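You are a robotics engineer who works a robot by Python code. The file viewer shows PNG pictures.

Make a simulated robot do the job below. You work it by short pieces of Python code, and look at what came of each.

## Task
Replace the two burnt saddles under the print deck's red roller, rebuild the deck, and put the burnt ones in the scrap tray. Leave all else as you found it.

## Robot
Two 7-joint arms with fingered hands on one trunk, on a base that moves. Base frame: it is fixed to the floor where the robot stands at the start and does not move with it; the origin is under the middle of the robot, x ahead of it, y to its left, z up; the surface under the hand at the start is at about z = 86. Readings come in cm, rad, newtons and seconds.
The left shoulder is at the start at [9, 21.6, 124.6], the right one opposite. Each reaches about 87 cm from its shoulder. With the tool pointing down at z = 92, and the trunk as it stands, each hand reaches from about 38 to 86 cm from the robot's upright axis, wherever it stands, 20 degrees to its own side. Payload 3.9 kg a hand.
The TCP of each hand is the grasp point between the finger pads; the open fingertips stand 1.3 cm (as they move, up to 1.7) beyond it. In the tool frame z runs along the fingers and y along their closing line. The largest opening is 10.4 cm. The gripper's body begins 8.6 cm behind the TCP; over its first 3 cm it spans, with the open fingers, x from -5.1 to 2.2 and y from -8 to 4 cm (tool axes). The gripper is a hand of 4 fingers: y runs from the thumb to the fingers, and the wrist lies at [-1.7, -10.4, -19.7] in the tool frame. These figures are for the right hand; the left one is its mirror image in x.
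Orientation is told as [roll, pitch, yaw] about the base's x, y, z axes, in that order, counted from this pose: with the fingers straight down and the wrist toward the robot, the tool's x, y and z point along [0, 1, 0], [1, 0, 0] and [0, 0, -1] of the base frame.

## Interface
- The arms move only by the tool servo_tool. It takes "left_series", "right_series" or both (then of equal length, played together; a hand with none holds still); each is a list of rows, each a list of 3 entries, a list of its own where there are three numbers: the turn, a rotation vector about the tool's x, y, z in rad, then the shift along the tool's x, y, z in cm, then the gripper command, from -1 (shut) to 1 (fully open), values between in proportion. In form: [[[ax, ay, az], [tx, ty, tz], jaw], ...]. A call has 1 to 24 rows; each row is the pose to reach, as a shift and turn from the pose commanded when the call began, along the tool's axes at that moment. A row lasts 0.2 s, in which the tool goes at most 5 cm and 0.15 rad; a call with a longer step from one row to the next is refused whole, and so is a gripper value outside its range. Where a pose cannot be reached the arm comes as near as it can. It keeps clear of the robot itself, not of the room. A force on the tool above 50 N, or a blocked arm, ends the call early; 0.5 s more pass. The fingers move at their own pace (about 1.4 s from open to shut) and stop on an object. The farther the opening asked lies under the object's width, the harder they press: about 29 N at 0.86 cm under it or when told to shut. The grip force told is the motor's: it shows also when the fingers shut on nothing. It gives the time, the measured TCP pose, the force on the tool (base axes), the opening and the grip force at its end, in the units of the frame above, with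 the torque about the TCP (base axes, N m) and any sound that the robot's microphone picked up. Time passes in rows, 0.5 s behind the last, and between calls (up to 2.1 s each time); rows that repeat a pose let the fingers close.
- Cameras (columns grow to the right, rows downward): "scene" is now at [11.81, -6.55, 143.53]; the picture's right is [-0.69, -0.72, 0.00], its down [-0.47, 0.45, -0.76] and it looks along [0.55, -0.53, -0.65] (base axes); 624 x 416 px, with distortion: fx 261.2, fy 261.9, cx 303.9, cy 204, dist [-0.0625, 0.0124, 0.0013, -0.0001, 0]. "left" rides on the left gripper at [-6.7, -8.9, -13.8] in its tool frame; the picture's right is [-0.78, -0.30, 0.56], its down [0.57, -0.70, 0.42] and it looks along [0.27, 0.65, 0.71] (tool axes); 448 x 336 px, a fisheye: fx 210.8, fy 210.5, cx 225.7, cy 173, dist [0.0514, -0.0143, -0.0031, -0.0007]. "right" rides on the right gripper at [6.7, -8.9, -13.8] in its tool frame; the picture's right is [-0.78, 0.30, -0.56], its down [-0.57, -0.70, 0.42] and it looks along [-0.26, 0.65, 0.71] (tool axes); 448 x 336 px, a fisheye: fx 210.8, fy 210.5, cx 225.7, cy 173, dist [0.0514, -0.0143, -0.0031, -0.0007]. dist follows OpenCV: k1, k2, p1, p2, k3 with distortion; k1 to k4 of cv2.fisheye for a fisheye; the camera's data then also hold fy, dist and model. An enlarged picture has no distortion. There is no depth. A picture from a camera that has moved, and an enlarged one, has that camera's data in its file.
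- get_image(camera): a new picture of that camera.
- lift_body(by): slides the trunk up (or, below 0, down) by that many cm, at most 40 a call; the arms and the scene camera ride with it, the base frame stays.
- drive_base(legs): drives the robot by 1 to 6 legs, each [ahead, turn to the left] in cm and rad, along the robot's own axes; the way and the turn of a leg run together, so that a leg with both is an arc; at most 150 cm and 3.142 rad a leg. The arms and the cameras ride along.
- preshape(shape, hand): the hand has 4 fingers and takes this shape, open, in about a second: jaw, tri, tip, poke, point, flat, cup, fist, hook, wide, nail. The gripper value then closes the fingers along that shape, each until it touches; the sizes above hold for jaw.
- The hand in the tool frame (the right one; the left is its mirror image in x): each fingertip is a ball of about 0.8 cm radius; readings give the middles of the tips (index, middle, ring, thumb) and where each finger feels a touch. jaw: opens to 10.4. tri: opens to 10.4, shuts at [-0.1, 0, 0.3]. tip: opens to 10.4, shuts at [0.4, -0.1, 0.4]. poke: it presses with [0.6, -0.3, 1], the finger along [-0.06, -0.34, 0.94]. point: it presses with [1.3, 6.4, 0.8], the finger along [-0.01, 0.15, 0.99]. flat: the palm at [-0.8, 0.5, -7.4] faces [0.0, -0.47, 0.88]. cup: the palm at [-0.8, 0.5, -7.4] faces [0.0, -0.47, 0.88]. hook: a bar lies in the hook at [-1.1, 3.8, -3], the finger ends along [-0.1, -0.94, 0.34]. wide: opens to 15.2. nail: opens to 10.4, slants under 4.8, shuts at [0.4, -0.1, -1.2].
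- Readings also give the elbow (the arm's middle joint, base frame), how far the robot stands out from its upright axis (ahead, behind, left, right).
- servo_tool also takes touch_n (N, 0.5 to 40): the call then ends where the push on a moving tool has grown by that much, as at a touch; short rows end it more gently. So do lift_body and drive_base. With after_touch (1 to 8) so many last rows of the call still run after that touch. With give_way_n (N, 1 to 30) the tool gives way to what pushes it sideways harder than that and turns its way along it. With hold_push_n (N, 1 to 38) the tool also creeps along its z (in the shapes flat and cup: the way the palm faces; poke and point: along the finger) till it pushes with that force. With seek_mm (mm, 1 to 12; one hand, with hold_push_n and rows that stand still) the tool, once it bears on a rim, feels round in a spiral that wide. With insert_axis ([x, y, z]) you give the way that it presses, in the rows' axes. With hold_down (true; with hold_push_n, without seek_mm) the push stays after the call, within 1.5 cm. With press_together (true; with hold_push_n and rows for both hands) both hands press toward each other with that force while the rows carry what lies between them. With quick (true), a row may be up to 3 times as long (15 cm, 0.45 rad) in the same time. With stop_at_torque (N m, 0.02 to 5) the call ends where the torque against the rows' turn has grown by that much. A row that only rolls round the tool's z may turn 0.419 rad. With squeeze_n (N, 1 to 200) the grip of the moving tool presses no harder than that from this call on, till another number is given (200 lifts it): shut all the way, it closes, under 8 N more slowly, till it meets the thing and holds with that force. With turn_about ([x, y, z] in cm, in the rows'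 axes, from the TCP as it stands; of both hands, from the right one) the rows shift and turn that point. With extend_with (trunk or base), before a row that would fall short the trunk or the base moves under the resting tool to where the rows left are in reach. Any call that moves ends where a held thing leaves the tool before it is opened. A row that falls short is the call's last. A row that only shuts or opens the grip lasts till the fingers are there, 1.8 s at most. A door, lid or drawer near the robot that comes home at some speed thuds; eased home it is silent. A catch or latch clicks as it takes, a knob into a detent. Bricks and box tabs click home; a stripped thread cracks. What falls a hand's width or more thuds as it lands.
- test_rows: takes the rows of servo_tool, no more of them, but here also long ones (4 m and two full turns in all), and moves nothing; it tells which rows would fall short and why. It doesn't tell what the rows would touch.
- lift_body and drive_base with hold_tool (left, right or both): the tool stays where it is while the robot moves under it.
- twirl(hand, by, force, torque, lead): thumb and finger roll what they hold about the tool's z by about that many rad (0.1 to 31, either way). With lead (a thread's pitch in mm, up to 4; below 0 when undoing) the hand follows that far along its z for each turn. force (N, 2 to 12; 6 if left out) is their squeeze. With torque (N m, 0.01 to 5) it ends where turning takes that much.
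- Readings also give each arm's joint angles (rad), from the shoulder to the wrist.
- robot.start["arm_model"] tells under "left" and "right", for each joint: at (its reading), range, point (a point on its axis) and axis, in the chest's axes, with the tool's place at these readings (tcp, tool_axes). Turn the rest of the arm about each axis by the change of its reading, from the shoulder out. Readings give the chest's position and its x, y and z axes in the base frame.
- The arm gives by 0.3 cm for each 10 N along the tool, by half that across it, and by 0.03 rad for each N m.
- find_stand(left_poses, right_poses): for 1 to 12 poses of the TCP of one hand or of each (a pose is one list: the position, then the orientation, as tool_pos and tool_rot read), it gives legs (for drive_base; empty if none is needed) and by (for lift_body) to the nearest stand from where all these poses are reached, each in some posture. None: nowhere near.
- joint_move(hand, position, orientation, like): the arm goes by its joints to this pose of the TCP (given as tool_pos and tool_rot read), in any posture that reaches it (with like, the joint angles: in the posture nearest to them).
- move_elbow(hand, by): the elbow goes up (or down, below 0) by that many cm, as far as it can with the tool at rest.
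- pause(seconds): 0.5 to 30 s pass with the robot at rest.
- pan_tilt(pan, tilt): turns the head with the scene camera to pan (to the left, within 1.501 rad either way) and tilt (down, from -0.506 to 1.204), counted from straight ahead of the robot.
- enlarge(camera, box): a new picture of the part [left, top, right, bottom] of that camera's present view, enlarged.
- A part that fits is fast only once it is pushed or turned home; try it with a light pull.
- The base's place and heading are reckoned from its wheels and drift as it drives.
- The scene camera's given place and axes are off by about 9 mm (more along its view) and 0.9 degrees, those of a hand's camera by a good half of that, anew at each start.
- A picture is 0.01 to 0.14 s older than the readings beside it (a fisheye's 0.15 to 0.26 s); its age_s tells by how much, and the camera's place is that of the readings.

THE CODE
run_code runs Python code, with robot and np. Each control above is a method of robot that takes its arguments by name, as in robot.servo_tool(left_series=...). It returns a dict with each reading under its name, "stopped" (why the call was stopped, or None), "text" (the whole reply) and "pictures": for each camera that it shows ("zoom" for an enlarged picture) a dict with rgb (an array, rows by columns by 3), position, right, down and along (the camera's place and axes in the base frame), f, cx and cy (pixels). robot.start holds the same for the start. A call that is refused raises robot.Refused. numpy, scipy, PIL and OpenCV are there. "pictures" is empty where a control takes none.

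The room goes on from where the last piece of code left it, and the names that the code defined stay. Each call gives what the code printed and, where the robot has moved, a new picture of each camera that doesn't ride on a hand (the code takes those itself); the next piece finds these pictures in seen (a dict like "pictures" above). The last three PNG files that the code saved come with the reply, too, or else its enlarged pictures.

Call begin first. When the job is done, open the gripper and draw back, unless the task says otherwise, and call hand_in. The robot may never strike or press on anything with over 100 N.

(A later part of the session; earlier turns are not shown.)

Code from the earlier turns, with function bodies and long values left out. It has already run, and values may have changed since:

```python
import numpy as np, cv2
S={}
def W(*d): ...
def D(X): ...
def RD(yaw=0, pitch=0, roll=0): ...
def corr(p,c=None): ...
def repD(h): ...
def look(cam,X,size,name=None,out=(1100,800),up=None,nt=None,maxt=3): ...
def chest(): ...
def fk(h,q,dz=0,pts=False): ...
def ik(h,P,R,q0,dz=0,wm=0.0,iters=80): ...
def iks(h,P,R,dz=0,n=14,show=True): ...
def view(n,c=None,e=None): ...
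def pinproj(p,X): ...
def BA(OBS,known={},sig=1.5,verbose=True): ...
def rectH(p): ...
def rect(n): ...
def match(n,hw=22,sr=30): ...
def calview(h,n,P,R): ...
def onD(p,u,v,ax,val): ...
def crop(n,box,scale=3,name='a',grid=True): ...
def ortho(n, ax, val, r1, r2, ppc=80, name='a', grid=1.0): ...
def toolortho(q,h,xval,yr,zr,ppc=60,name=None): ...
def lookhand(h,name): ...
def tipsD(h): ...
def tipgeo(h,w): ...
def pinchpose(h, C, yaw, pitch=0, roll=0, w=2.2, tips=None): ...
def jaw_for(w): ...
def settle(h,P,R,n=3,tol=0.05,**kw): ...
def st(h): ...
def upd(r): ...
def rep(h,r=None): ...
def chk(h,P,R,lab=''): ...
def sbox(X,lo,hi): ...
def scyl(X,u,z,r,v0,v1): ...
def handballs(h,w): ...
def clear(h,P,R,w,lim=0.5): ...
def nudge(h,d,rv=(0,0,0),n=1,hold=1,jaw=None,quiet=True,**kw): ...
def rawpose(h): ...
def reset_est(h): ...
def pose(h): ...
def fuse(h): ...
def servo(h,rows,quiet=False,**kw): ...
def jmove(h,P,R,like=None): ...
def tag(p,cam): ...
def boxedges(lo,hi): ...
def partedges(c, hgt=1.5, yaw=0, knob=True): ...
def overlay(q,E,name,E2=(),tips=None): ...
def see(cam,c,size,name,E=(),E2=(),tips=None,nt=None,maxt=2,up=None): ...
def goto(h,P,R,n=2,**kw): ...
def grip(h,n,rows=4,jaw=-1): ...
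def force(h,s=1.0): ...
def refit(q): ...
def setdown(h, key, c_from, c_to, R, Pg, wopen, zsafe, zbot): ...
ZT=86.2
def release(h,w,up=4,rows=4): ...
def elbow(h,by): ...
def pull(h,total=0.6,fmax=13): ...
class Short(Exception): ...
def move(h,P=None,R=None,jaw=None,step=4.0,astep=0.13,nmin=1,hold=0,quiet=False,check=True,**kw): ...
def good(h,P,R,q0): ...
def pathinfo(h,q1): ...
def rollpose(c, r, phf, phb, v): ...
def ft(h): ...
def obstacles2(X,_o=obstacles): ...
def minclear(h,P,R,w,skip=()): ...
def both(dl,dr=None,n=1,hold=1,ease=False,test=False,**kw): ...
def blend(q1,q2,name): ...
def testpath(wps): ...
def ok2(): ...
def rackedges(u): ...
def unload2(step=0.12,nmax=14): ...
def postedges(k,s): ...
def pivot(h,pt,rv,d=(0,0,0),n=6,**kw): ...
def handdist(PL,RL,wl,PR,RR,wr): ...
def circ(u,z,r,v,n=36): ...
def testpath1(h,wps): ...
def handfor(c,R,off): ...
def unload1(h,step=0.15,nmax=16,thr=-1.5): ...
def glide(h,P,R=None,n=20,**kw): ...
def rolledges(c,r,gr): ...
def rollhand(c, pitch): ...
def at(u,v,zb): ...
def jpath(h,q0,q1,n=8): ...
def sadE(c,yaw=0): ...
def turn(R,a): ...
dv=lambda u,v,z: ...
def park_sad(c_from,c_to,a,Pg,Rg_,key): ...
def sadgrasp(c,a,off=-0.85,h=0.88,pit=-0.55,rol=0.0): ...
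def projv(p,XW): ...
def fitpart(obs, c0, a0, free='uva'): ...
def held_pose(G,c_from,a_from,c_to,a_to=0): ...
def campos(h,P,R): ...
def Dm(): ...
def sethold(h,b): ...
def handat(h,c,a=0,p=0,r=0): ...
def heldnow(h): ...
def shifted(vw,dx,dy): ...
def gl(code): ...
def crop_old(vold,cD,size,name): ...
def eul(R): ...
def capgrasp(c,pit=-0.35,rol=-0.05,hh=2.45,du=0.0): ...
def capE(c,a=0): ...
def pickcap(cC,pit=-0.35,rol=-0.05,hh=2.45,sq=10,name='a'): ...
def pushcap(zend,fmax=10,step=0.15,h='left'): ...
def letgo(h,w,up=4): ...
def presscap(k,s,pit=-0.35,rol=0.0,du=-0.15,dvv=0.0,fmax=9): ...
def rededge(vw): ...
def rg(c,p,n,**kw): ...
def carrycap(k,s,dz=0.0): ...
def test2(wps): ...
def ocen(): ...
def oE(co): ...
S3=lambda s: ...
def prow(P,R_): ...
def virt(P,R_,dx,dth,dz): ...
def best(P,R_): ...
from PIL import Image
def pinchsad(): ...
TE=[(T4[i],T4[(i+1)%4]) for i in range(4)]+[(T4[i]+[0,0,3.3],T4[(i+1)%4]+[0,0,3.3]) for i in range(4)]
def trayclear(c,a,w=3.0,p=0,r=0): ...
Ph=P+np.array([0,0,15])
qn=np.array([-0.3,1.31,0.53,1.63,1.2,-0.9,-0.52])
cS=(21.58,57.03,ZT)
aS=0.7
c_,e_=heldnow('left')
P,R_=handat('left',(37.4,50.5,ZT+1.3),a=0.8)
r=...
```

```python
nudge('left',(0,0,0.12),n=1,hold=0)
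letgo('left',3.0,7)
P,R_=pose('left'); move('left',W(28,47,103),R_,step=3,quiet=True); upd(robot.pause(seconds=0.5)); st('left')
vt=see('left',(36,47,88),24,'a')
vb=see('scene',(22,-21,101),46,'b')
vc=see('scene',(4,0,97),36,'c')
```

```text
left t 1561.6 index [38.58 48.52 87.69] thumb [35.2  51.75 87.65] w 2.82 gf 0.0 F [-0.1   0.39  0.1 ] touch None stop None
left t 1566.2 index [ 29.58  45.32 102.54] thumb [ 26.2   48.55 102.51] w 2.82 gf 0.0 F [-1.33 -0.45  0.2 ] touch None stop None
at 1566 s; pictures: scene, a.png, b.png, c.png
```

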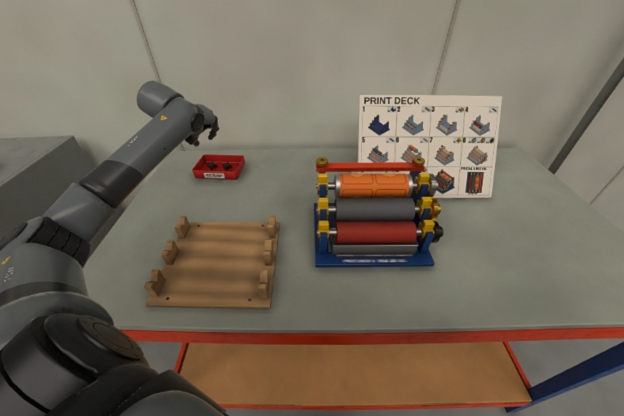

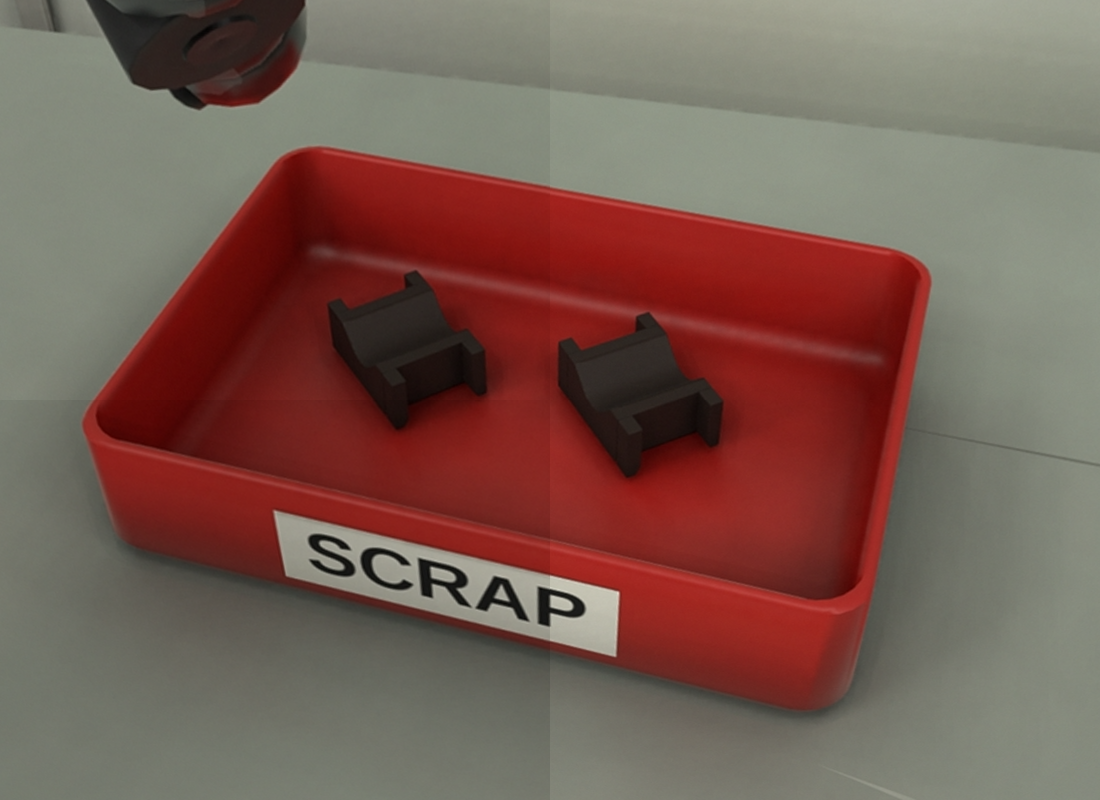

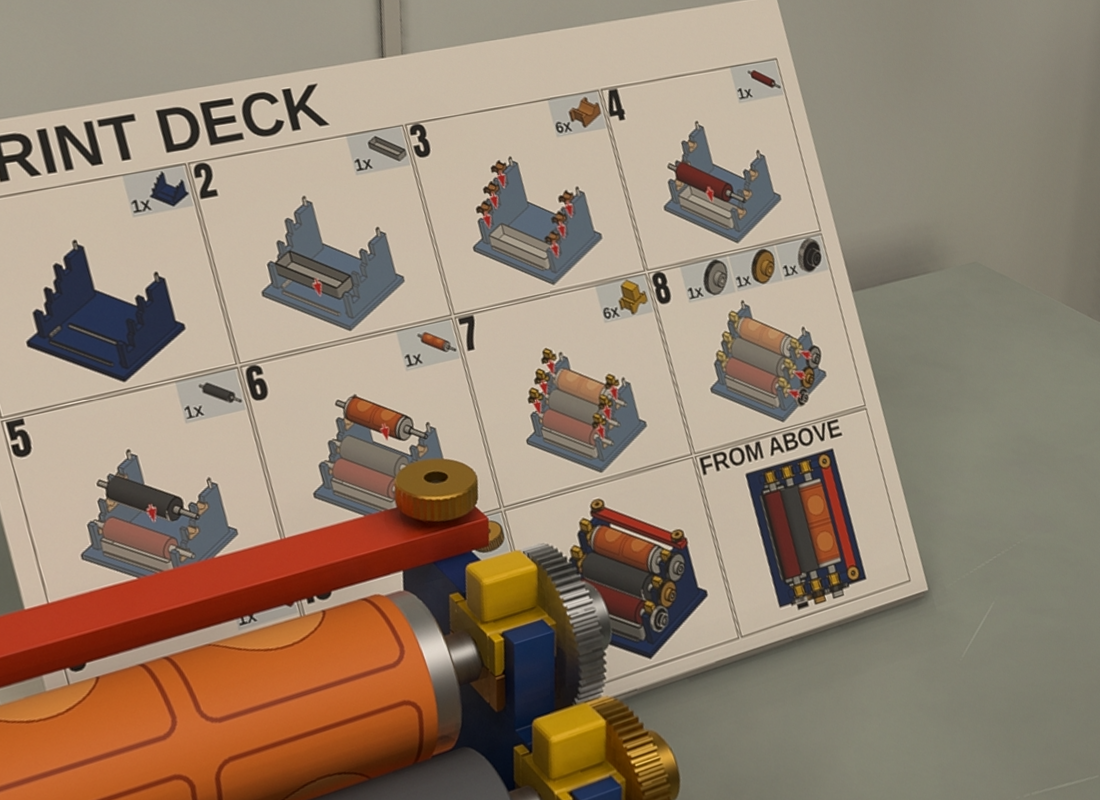

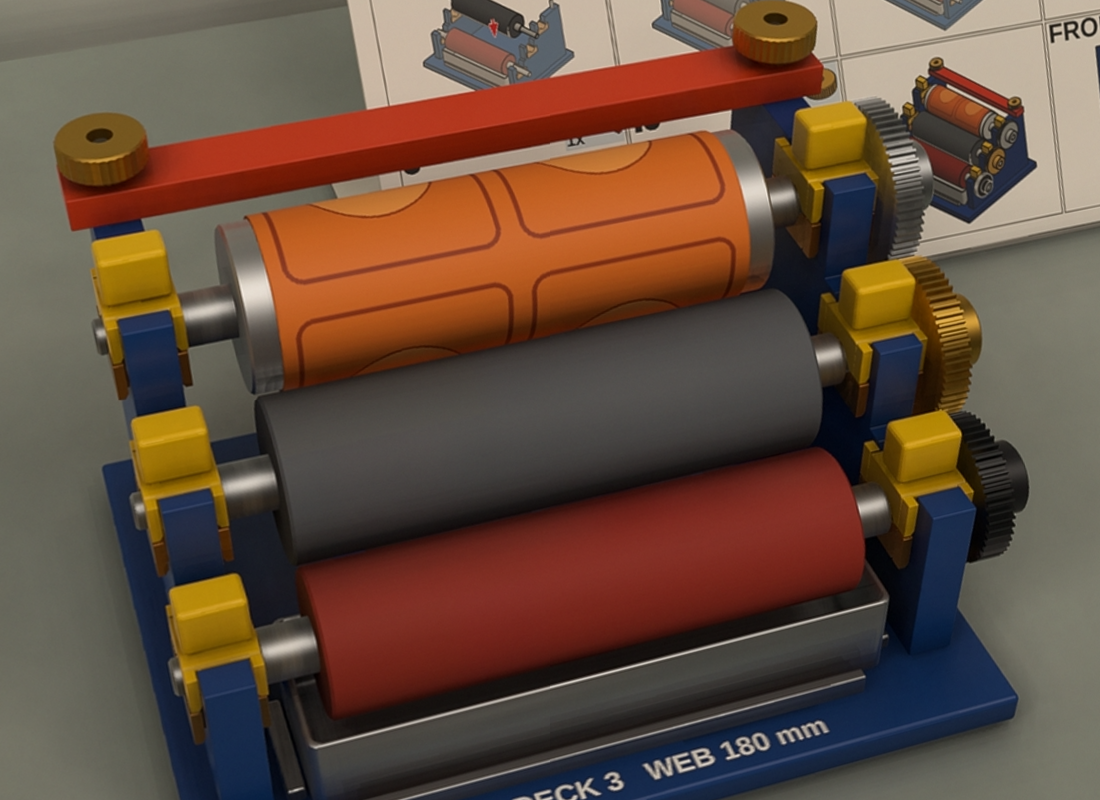

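```python
upd(robot.lift_body(by=5)); upd(robot.pause(seconds=0.5)); reset_est('left'); reset_est('right')
try:
    move('left',W(12,42,108),RD(-0.8,-0.4,0.2),quiet=True)
    move('left',W(5,33,106),RD(-1.2,-0.35,0.0),quiet=True)
except Short as e: print(str(e)[:300])
upd(robot.pause(seconds=0.5)); st('left'); print(S['left_joint angles'],D(np.array(S['left_elbow'])))
va=see('left',(5,12,96),22,'a')
vb=see('scene',(3,11,95),14,'b')
vc=see('scene',(5,-12,97),18,'c')
```

```text
left t 1571.0 index [  5.12  30.69 105.72] thumb [  4.3   35.29 105.52] w 2.82 gf 0.1 F [ 0.08 -0.29  0.8 ] touch None stop None
[-0.354, 1.059, 0.614, 2.278, 1.41, -1.208, -0.525] [-31.72  58.89 109.37]
at 1571 s; pictures: scene, a.png, b.png, c.png
```

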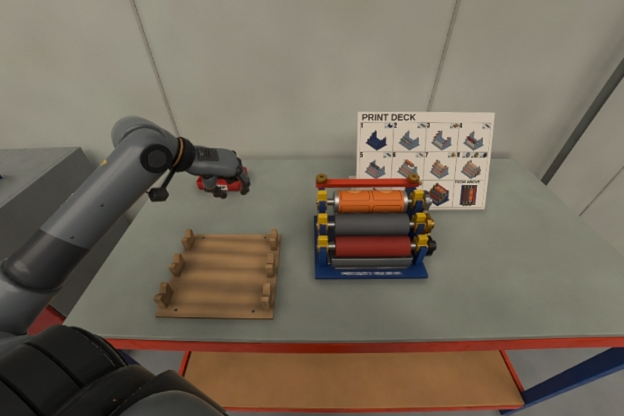

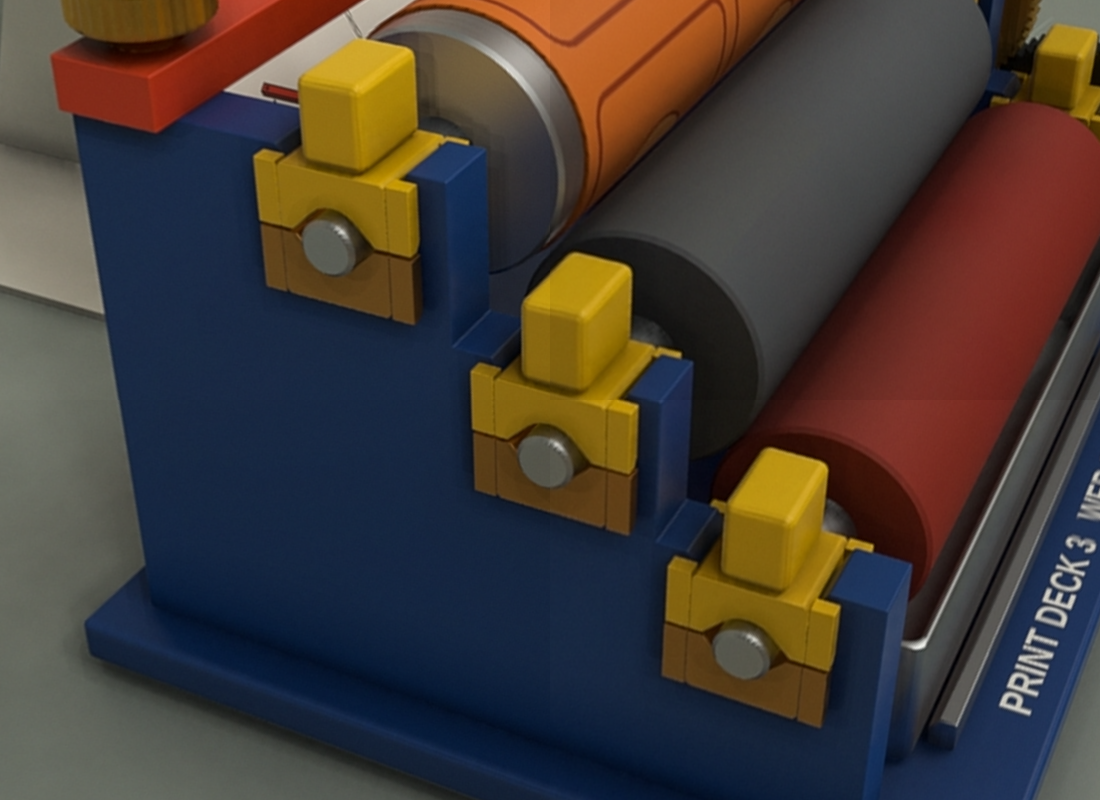

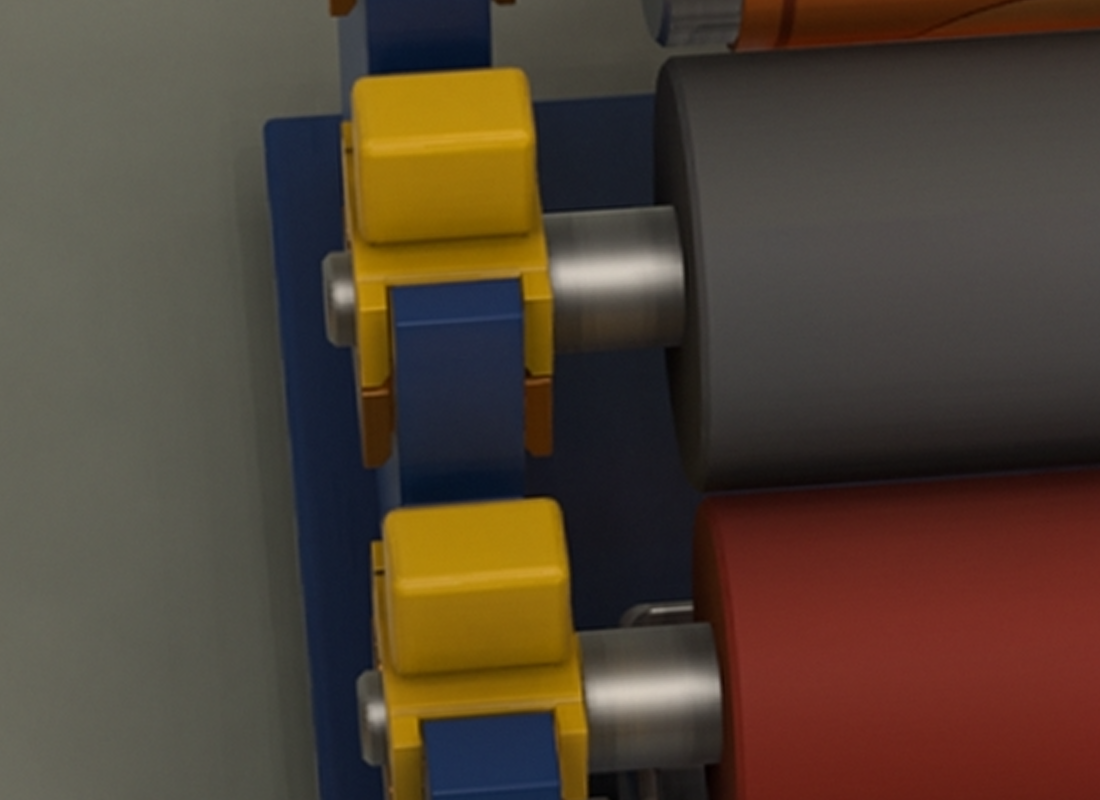

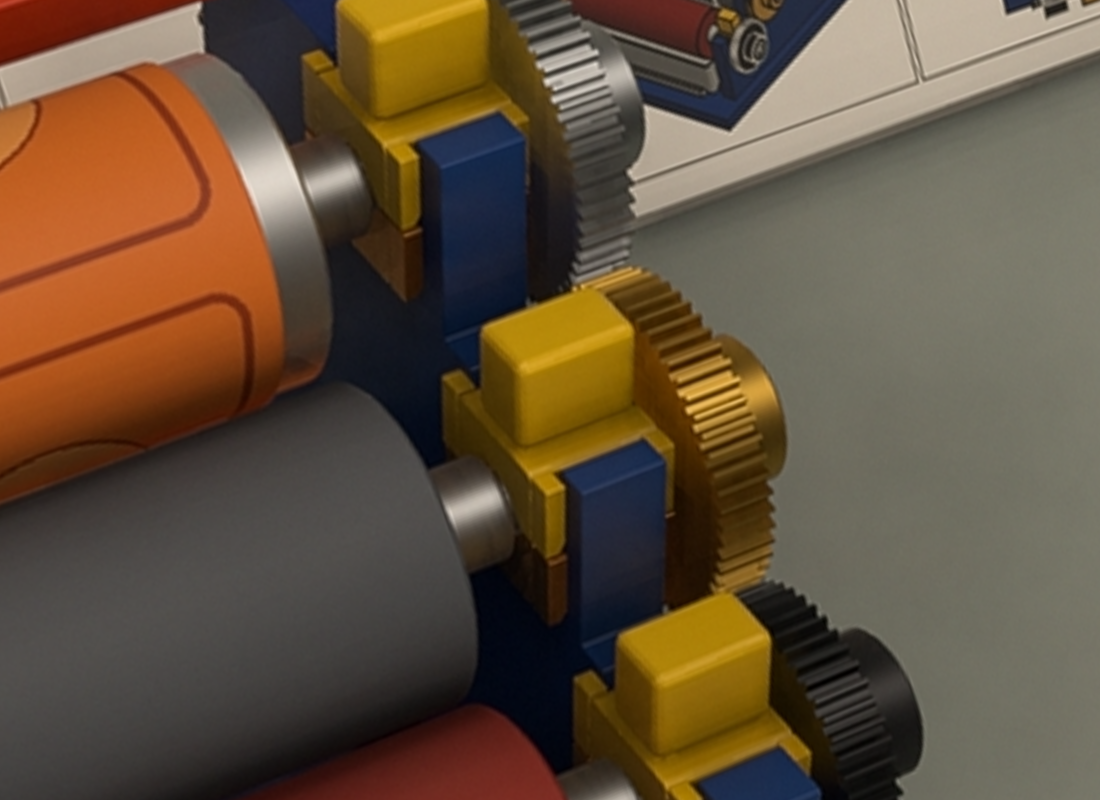

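```python
try:
    move('left',W(-2,45,114),RD(-0.7,-0.35,0.1),jaw=1.0,quiet=True)
except Short as e: print(str(e)[:300])
servo('left',[[[0,0,0],[0,0,0],1.0]]*5,quiet=True); servo('right',[[[0,0,0],[0,0,0],1.0]]*7,quiet=True)
try:
    move('right',W(-14,-38,110),RD(0.3,-0.25,0),jaw=1.0,quiet=True)
except Short as e: print(str(e)[:300])
upd(robot.pause(seconds=2)); st('left'); st('right')
va=see('right',(5,-14,96),26,'a')
im=robot.get_image(camera='scene'); Image.fromarray(im['pictures']['scene']['rgb']).resize((1248,832),Image.LANCZOS).save('b.png')
Image.fromarray(robot.start['pictures']['scene']['rgb']).resize((1248,832),Image.LANCZOS).save('c.png')
```

```text
left t 1585.3 index [  1.56  40.39 114.66] thumb [ -6.09  49.19 112.81] w 9.23 gf 0.0 F [-0.7  -0.08 -0.2 ] touch None stop None
right t 1585.3 index [ -8.99 -34.94 111.04] thumb [-19.53 -39.56 108.39] w 9.11 gf 0.0 F [-0.73  0.43  0.5 ] touch None stop None
at 1588 s; pictures: scene, a.png, b.png, c.png
```

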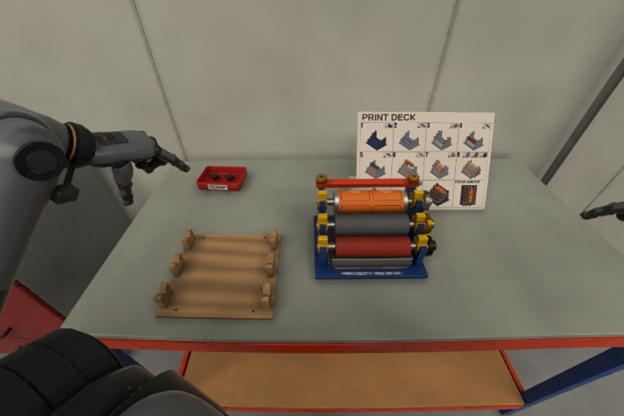

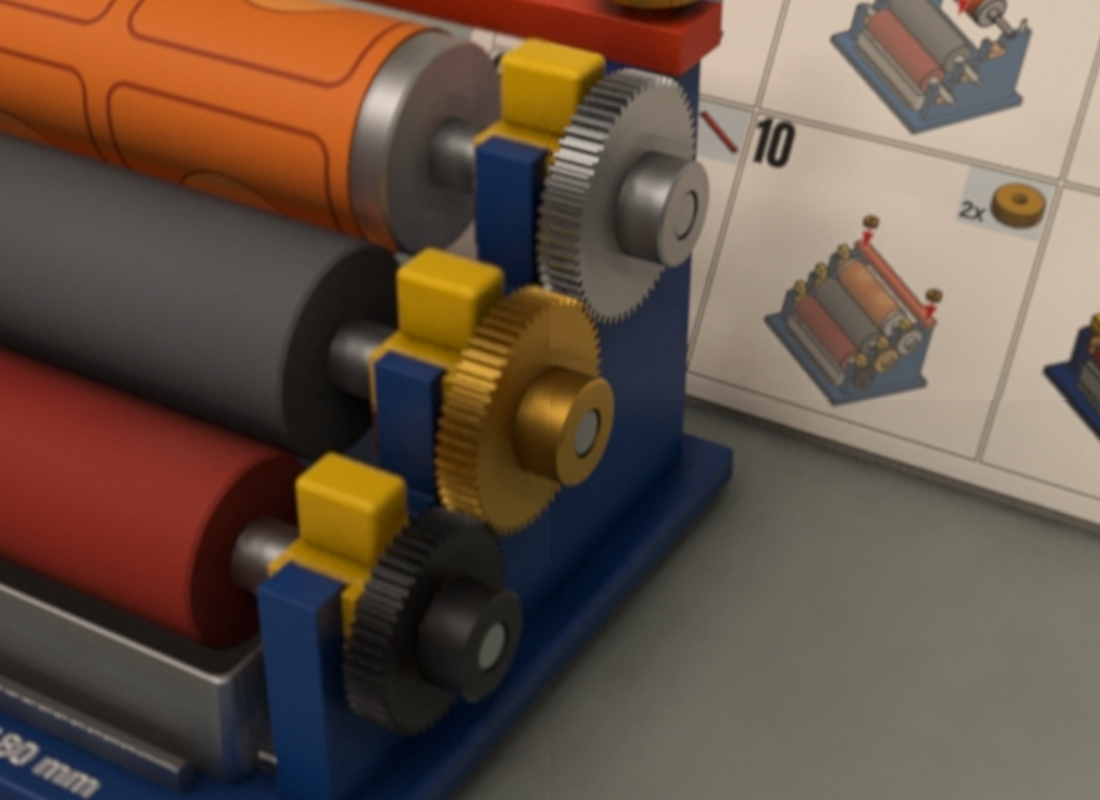

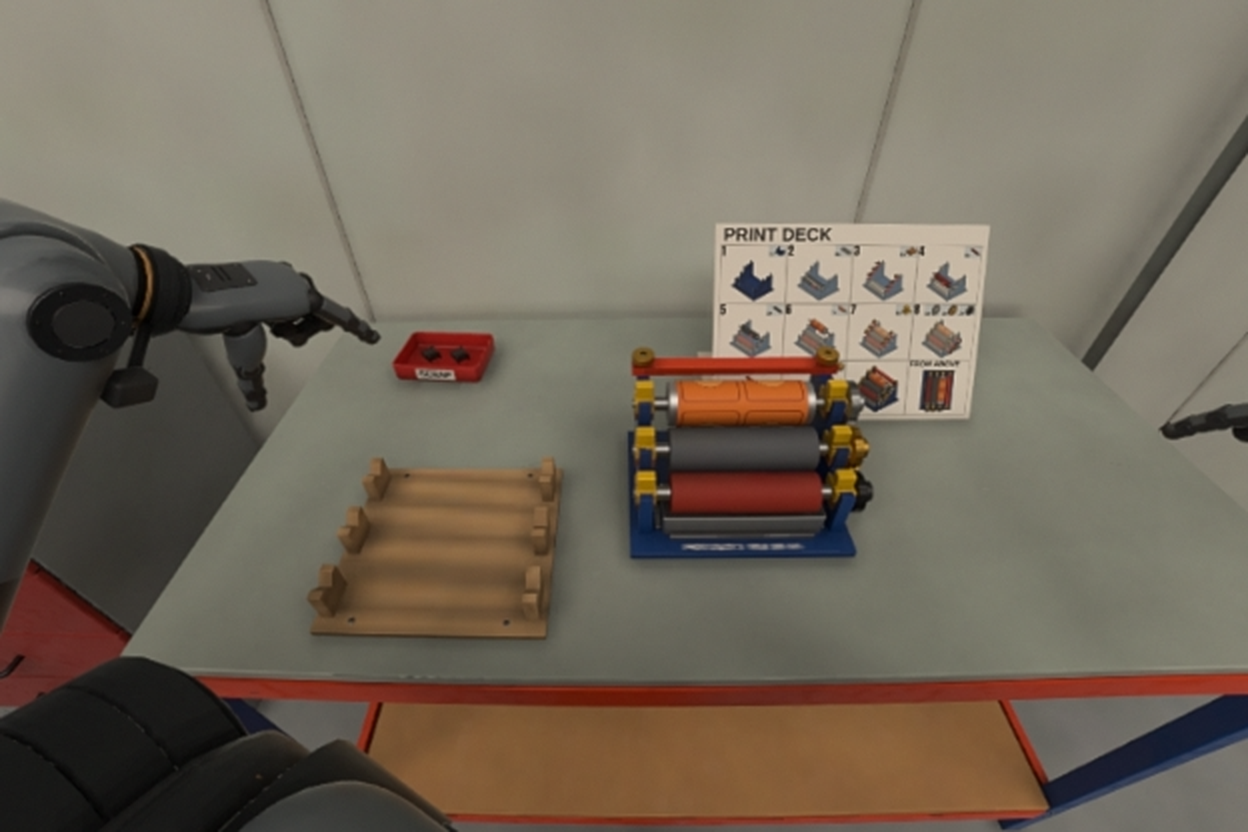

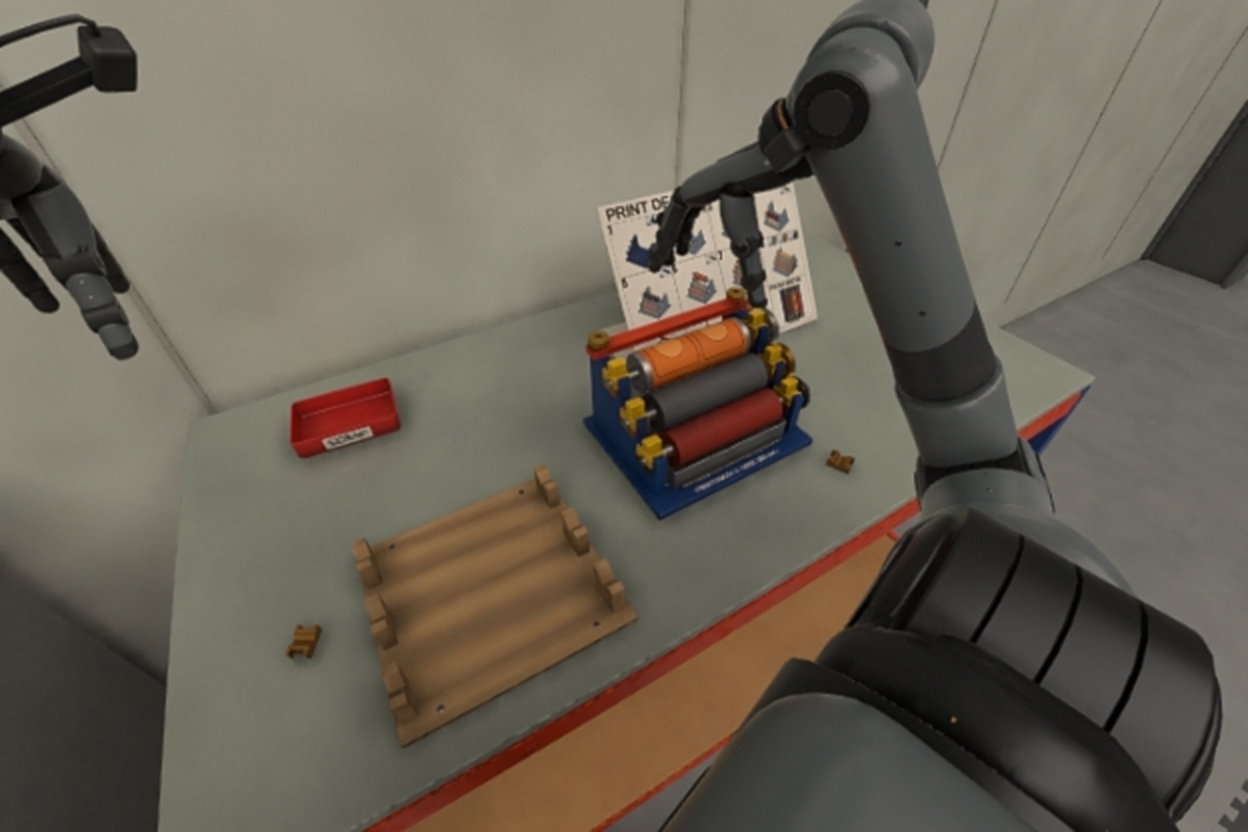

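Request:
hand_in()

```text
Handed in.
```

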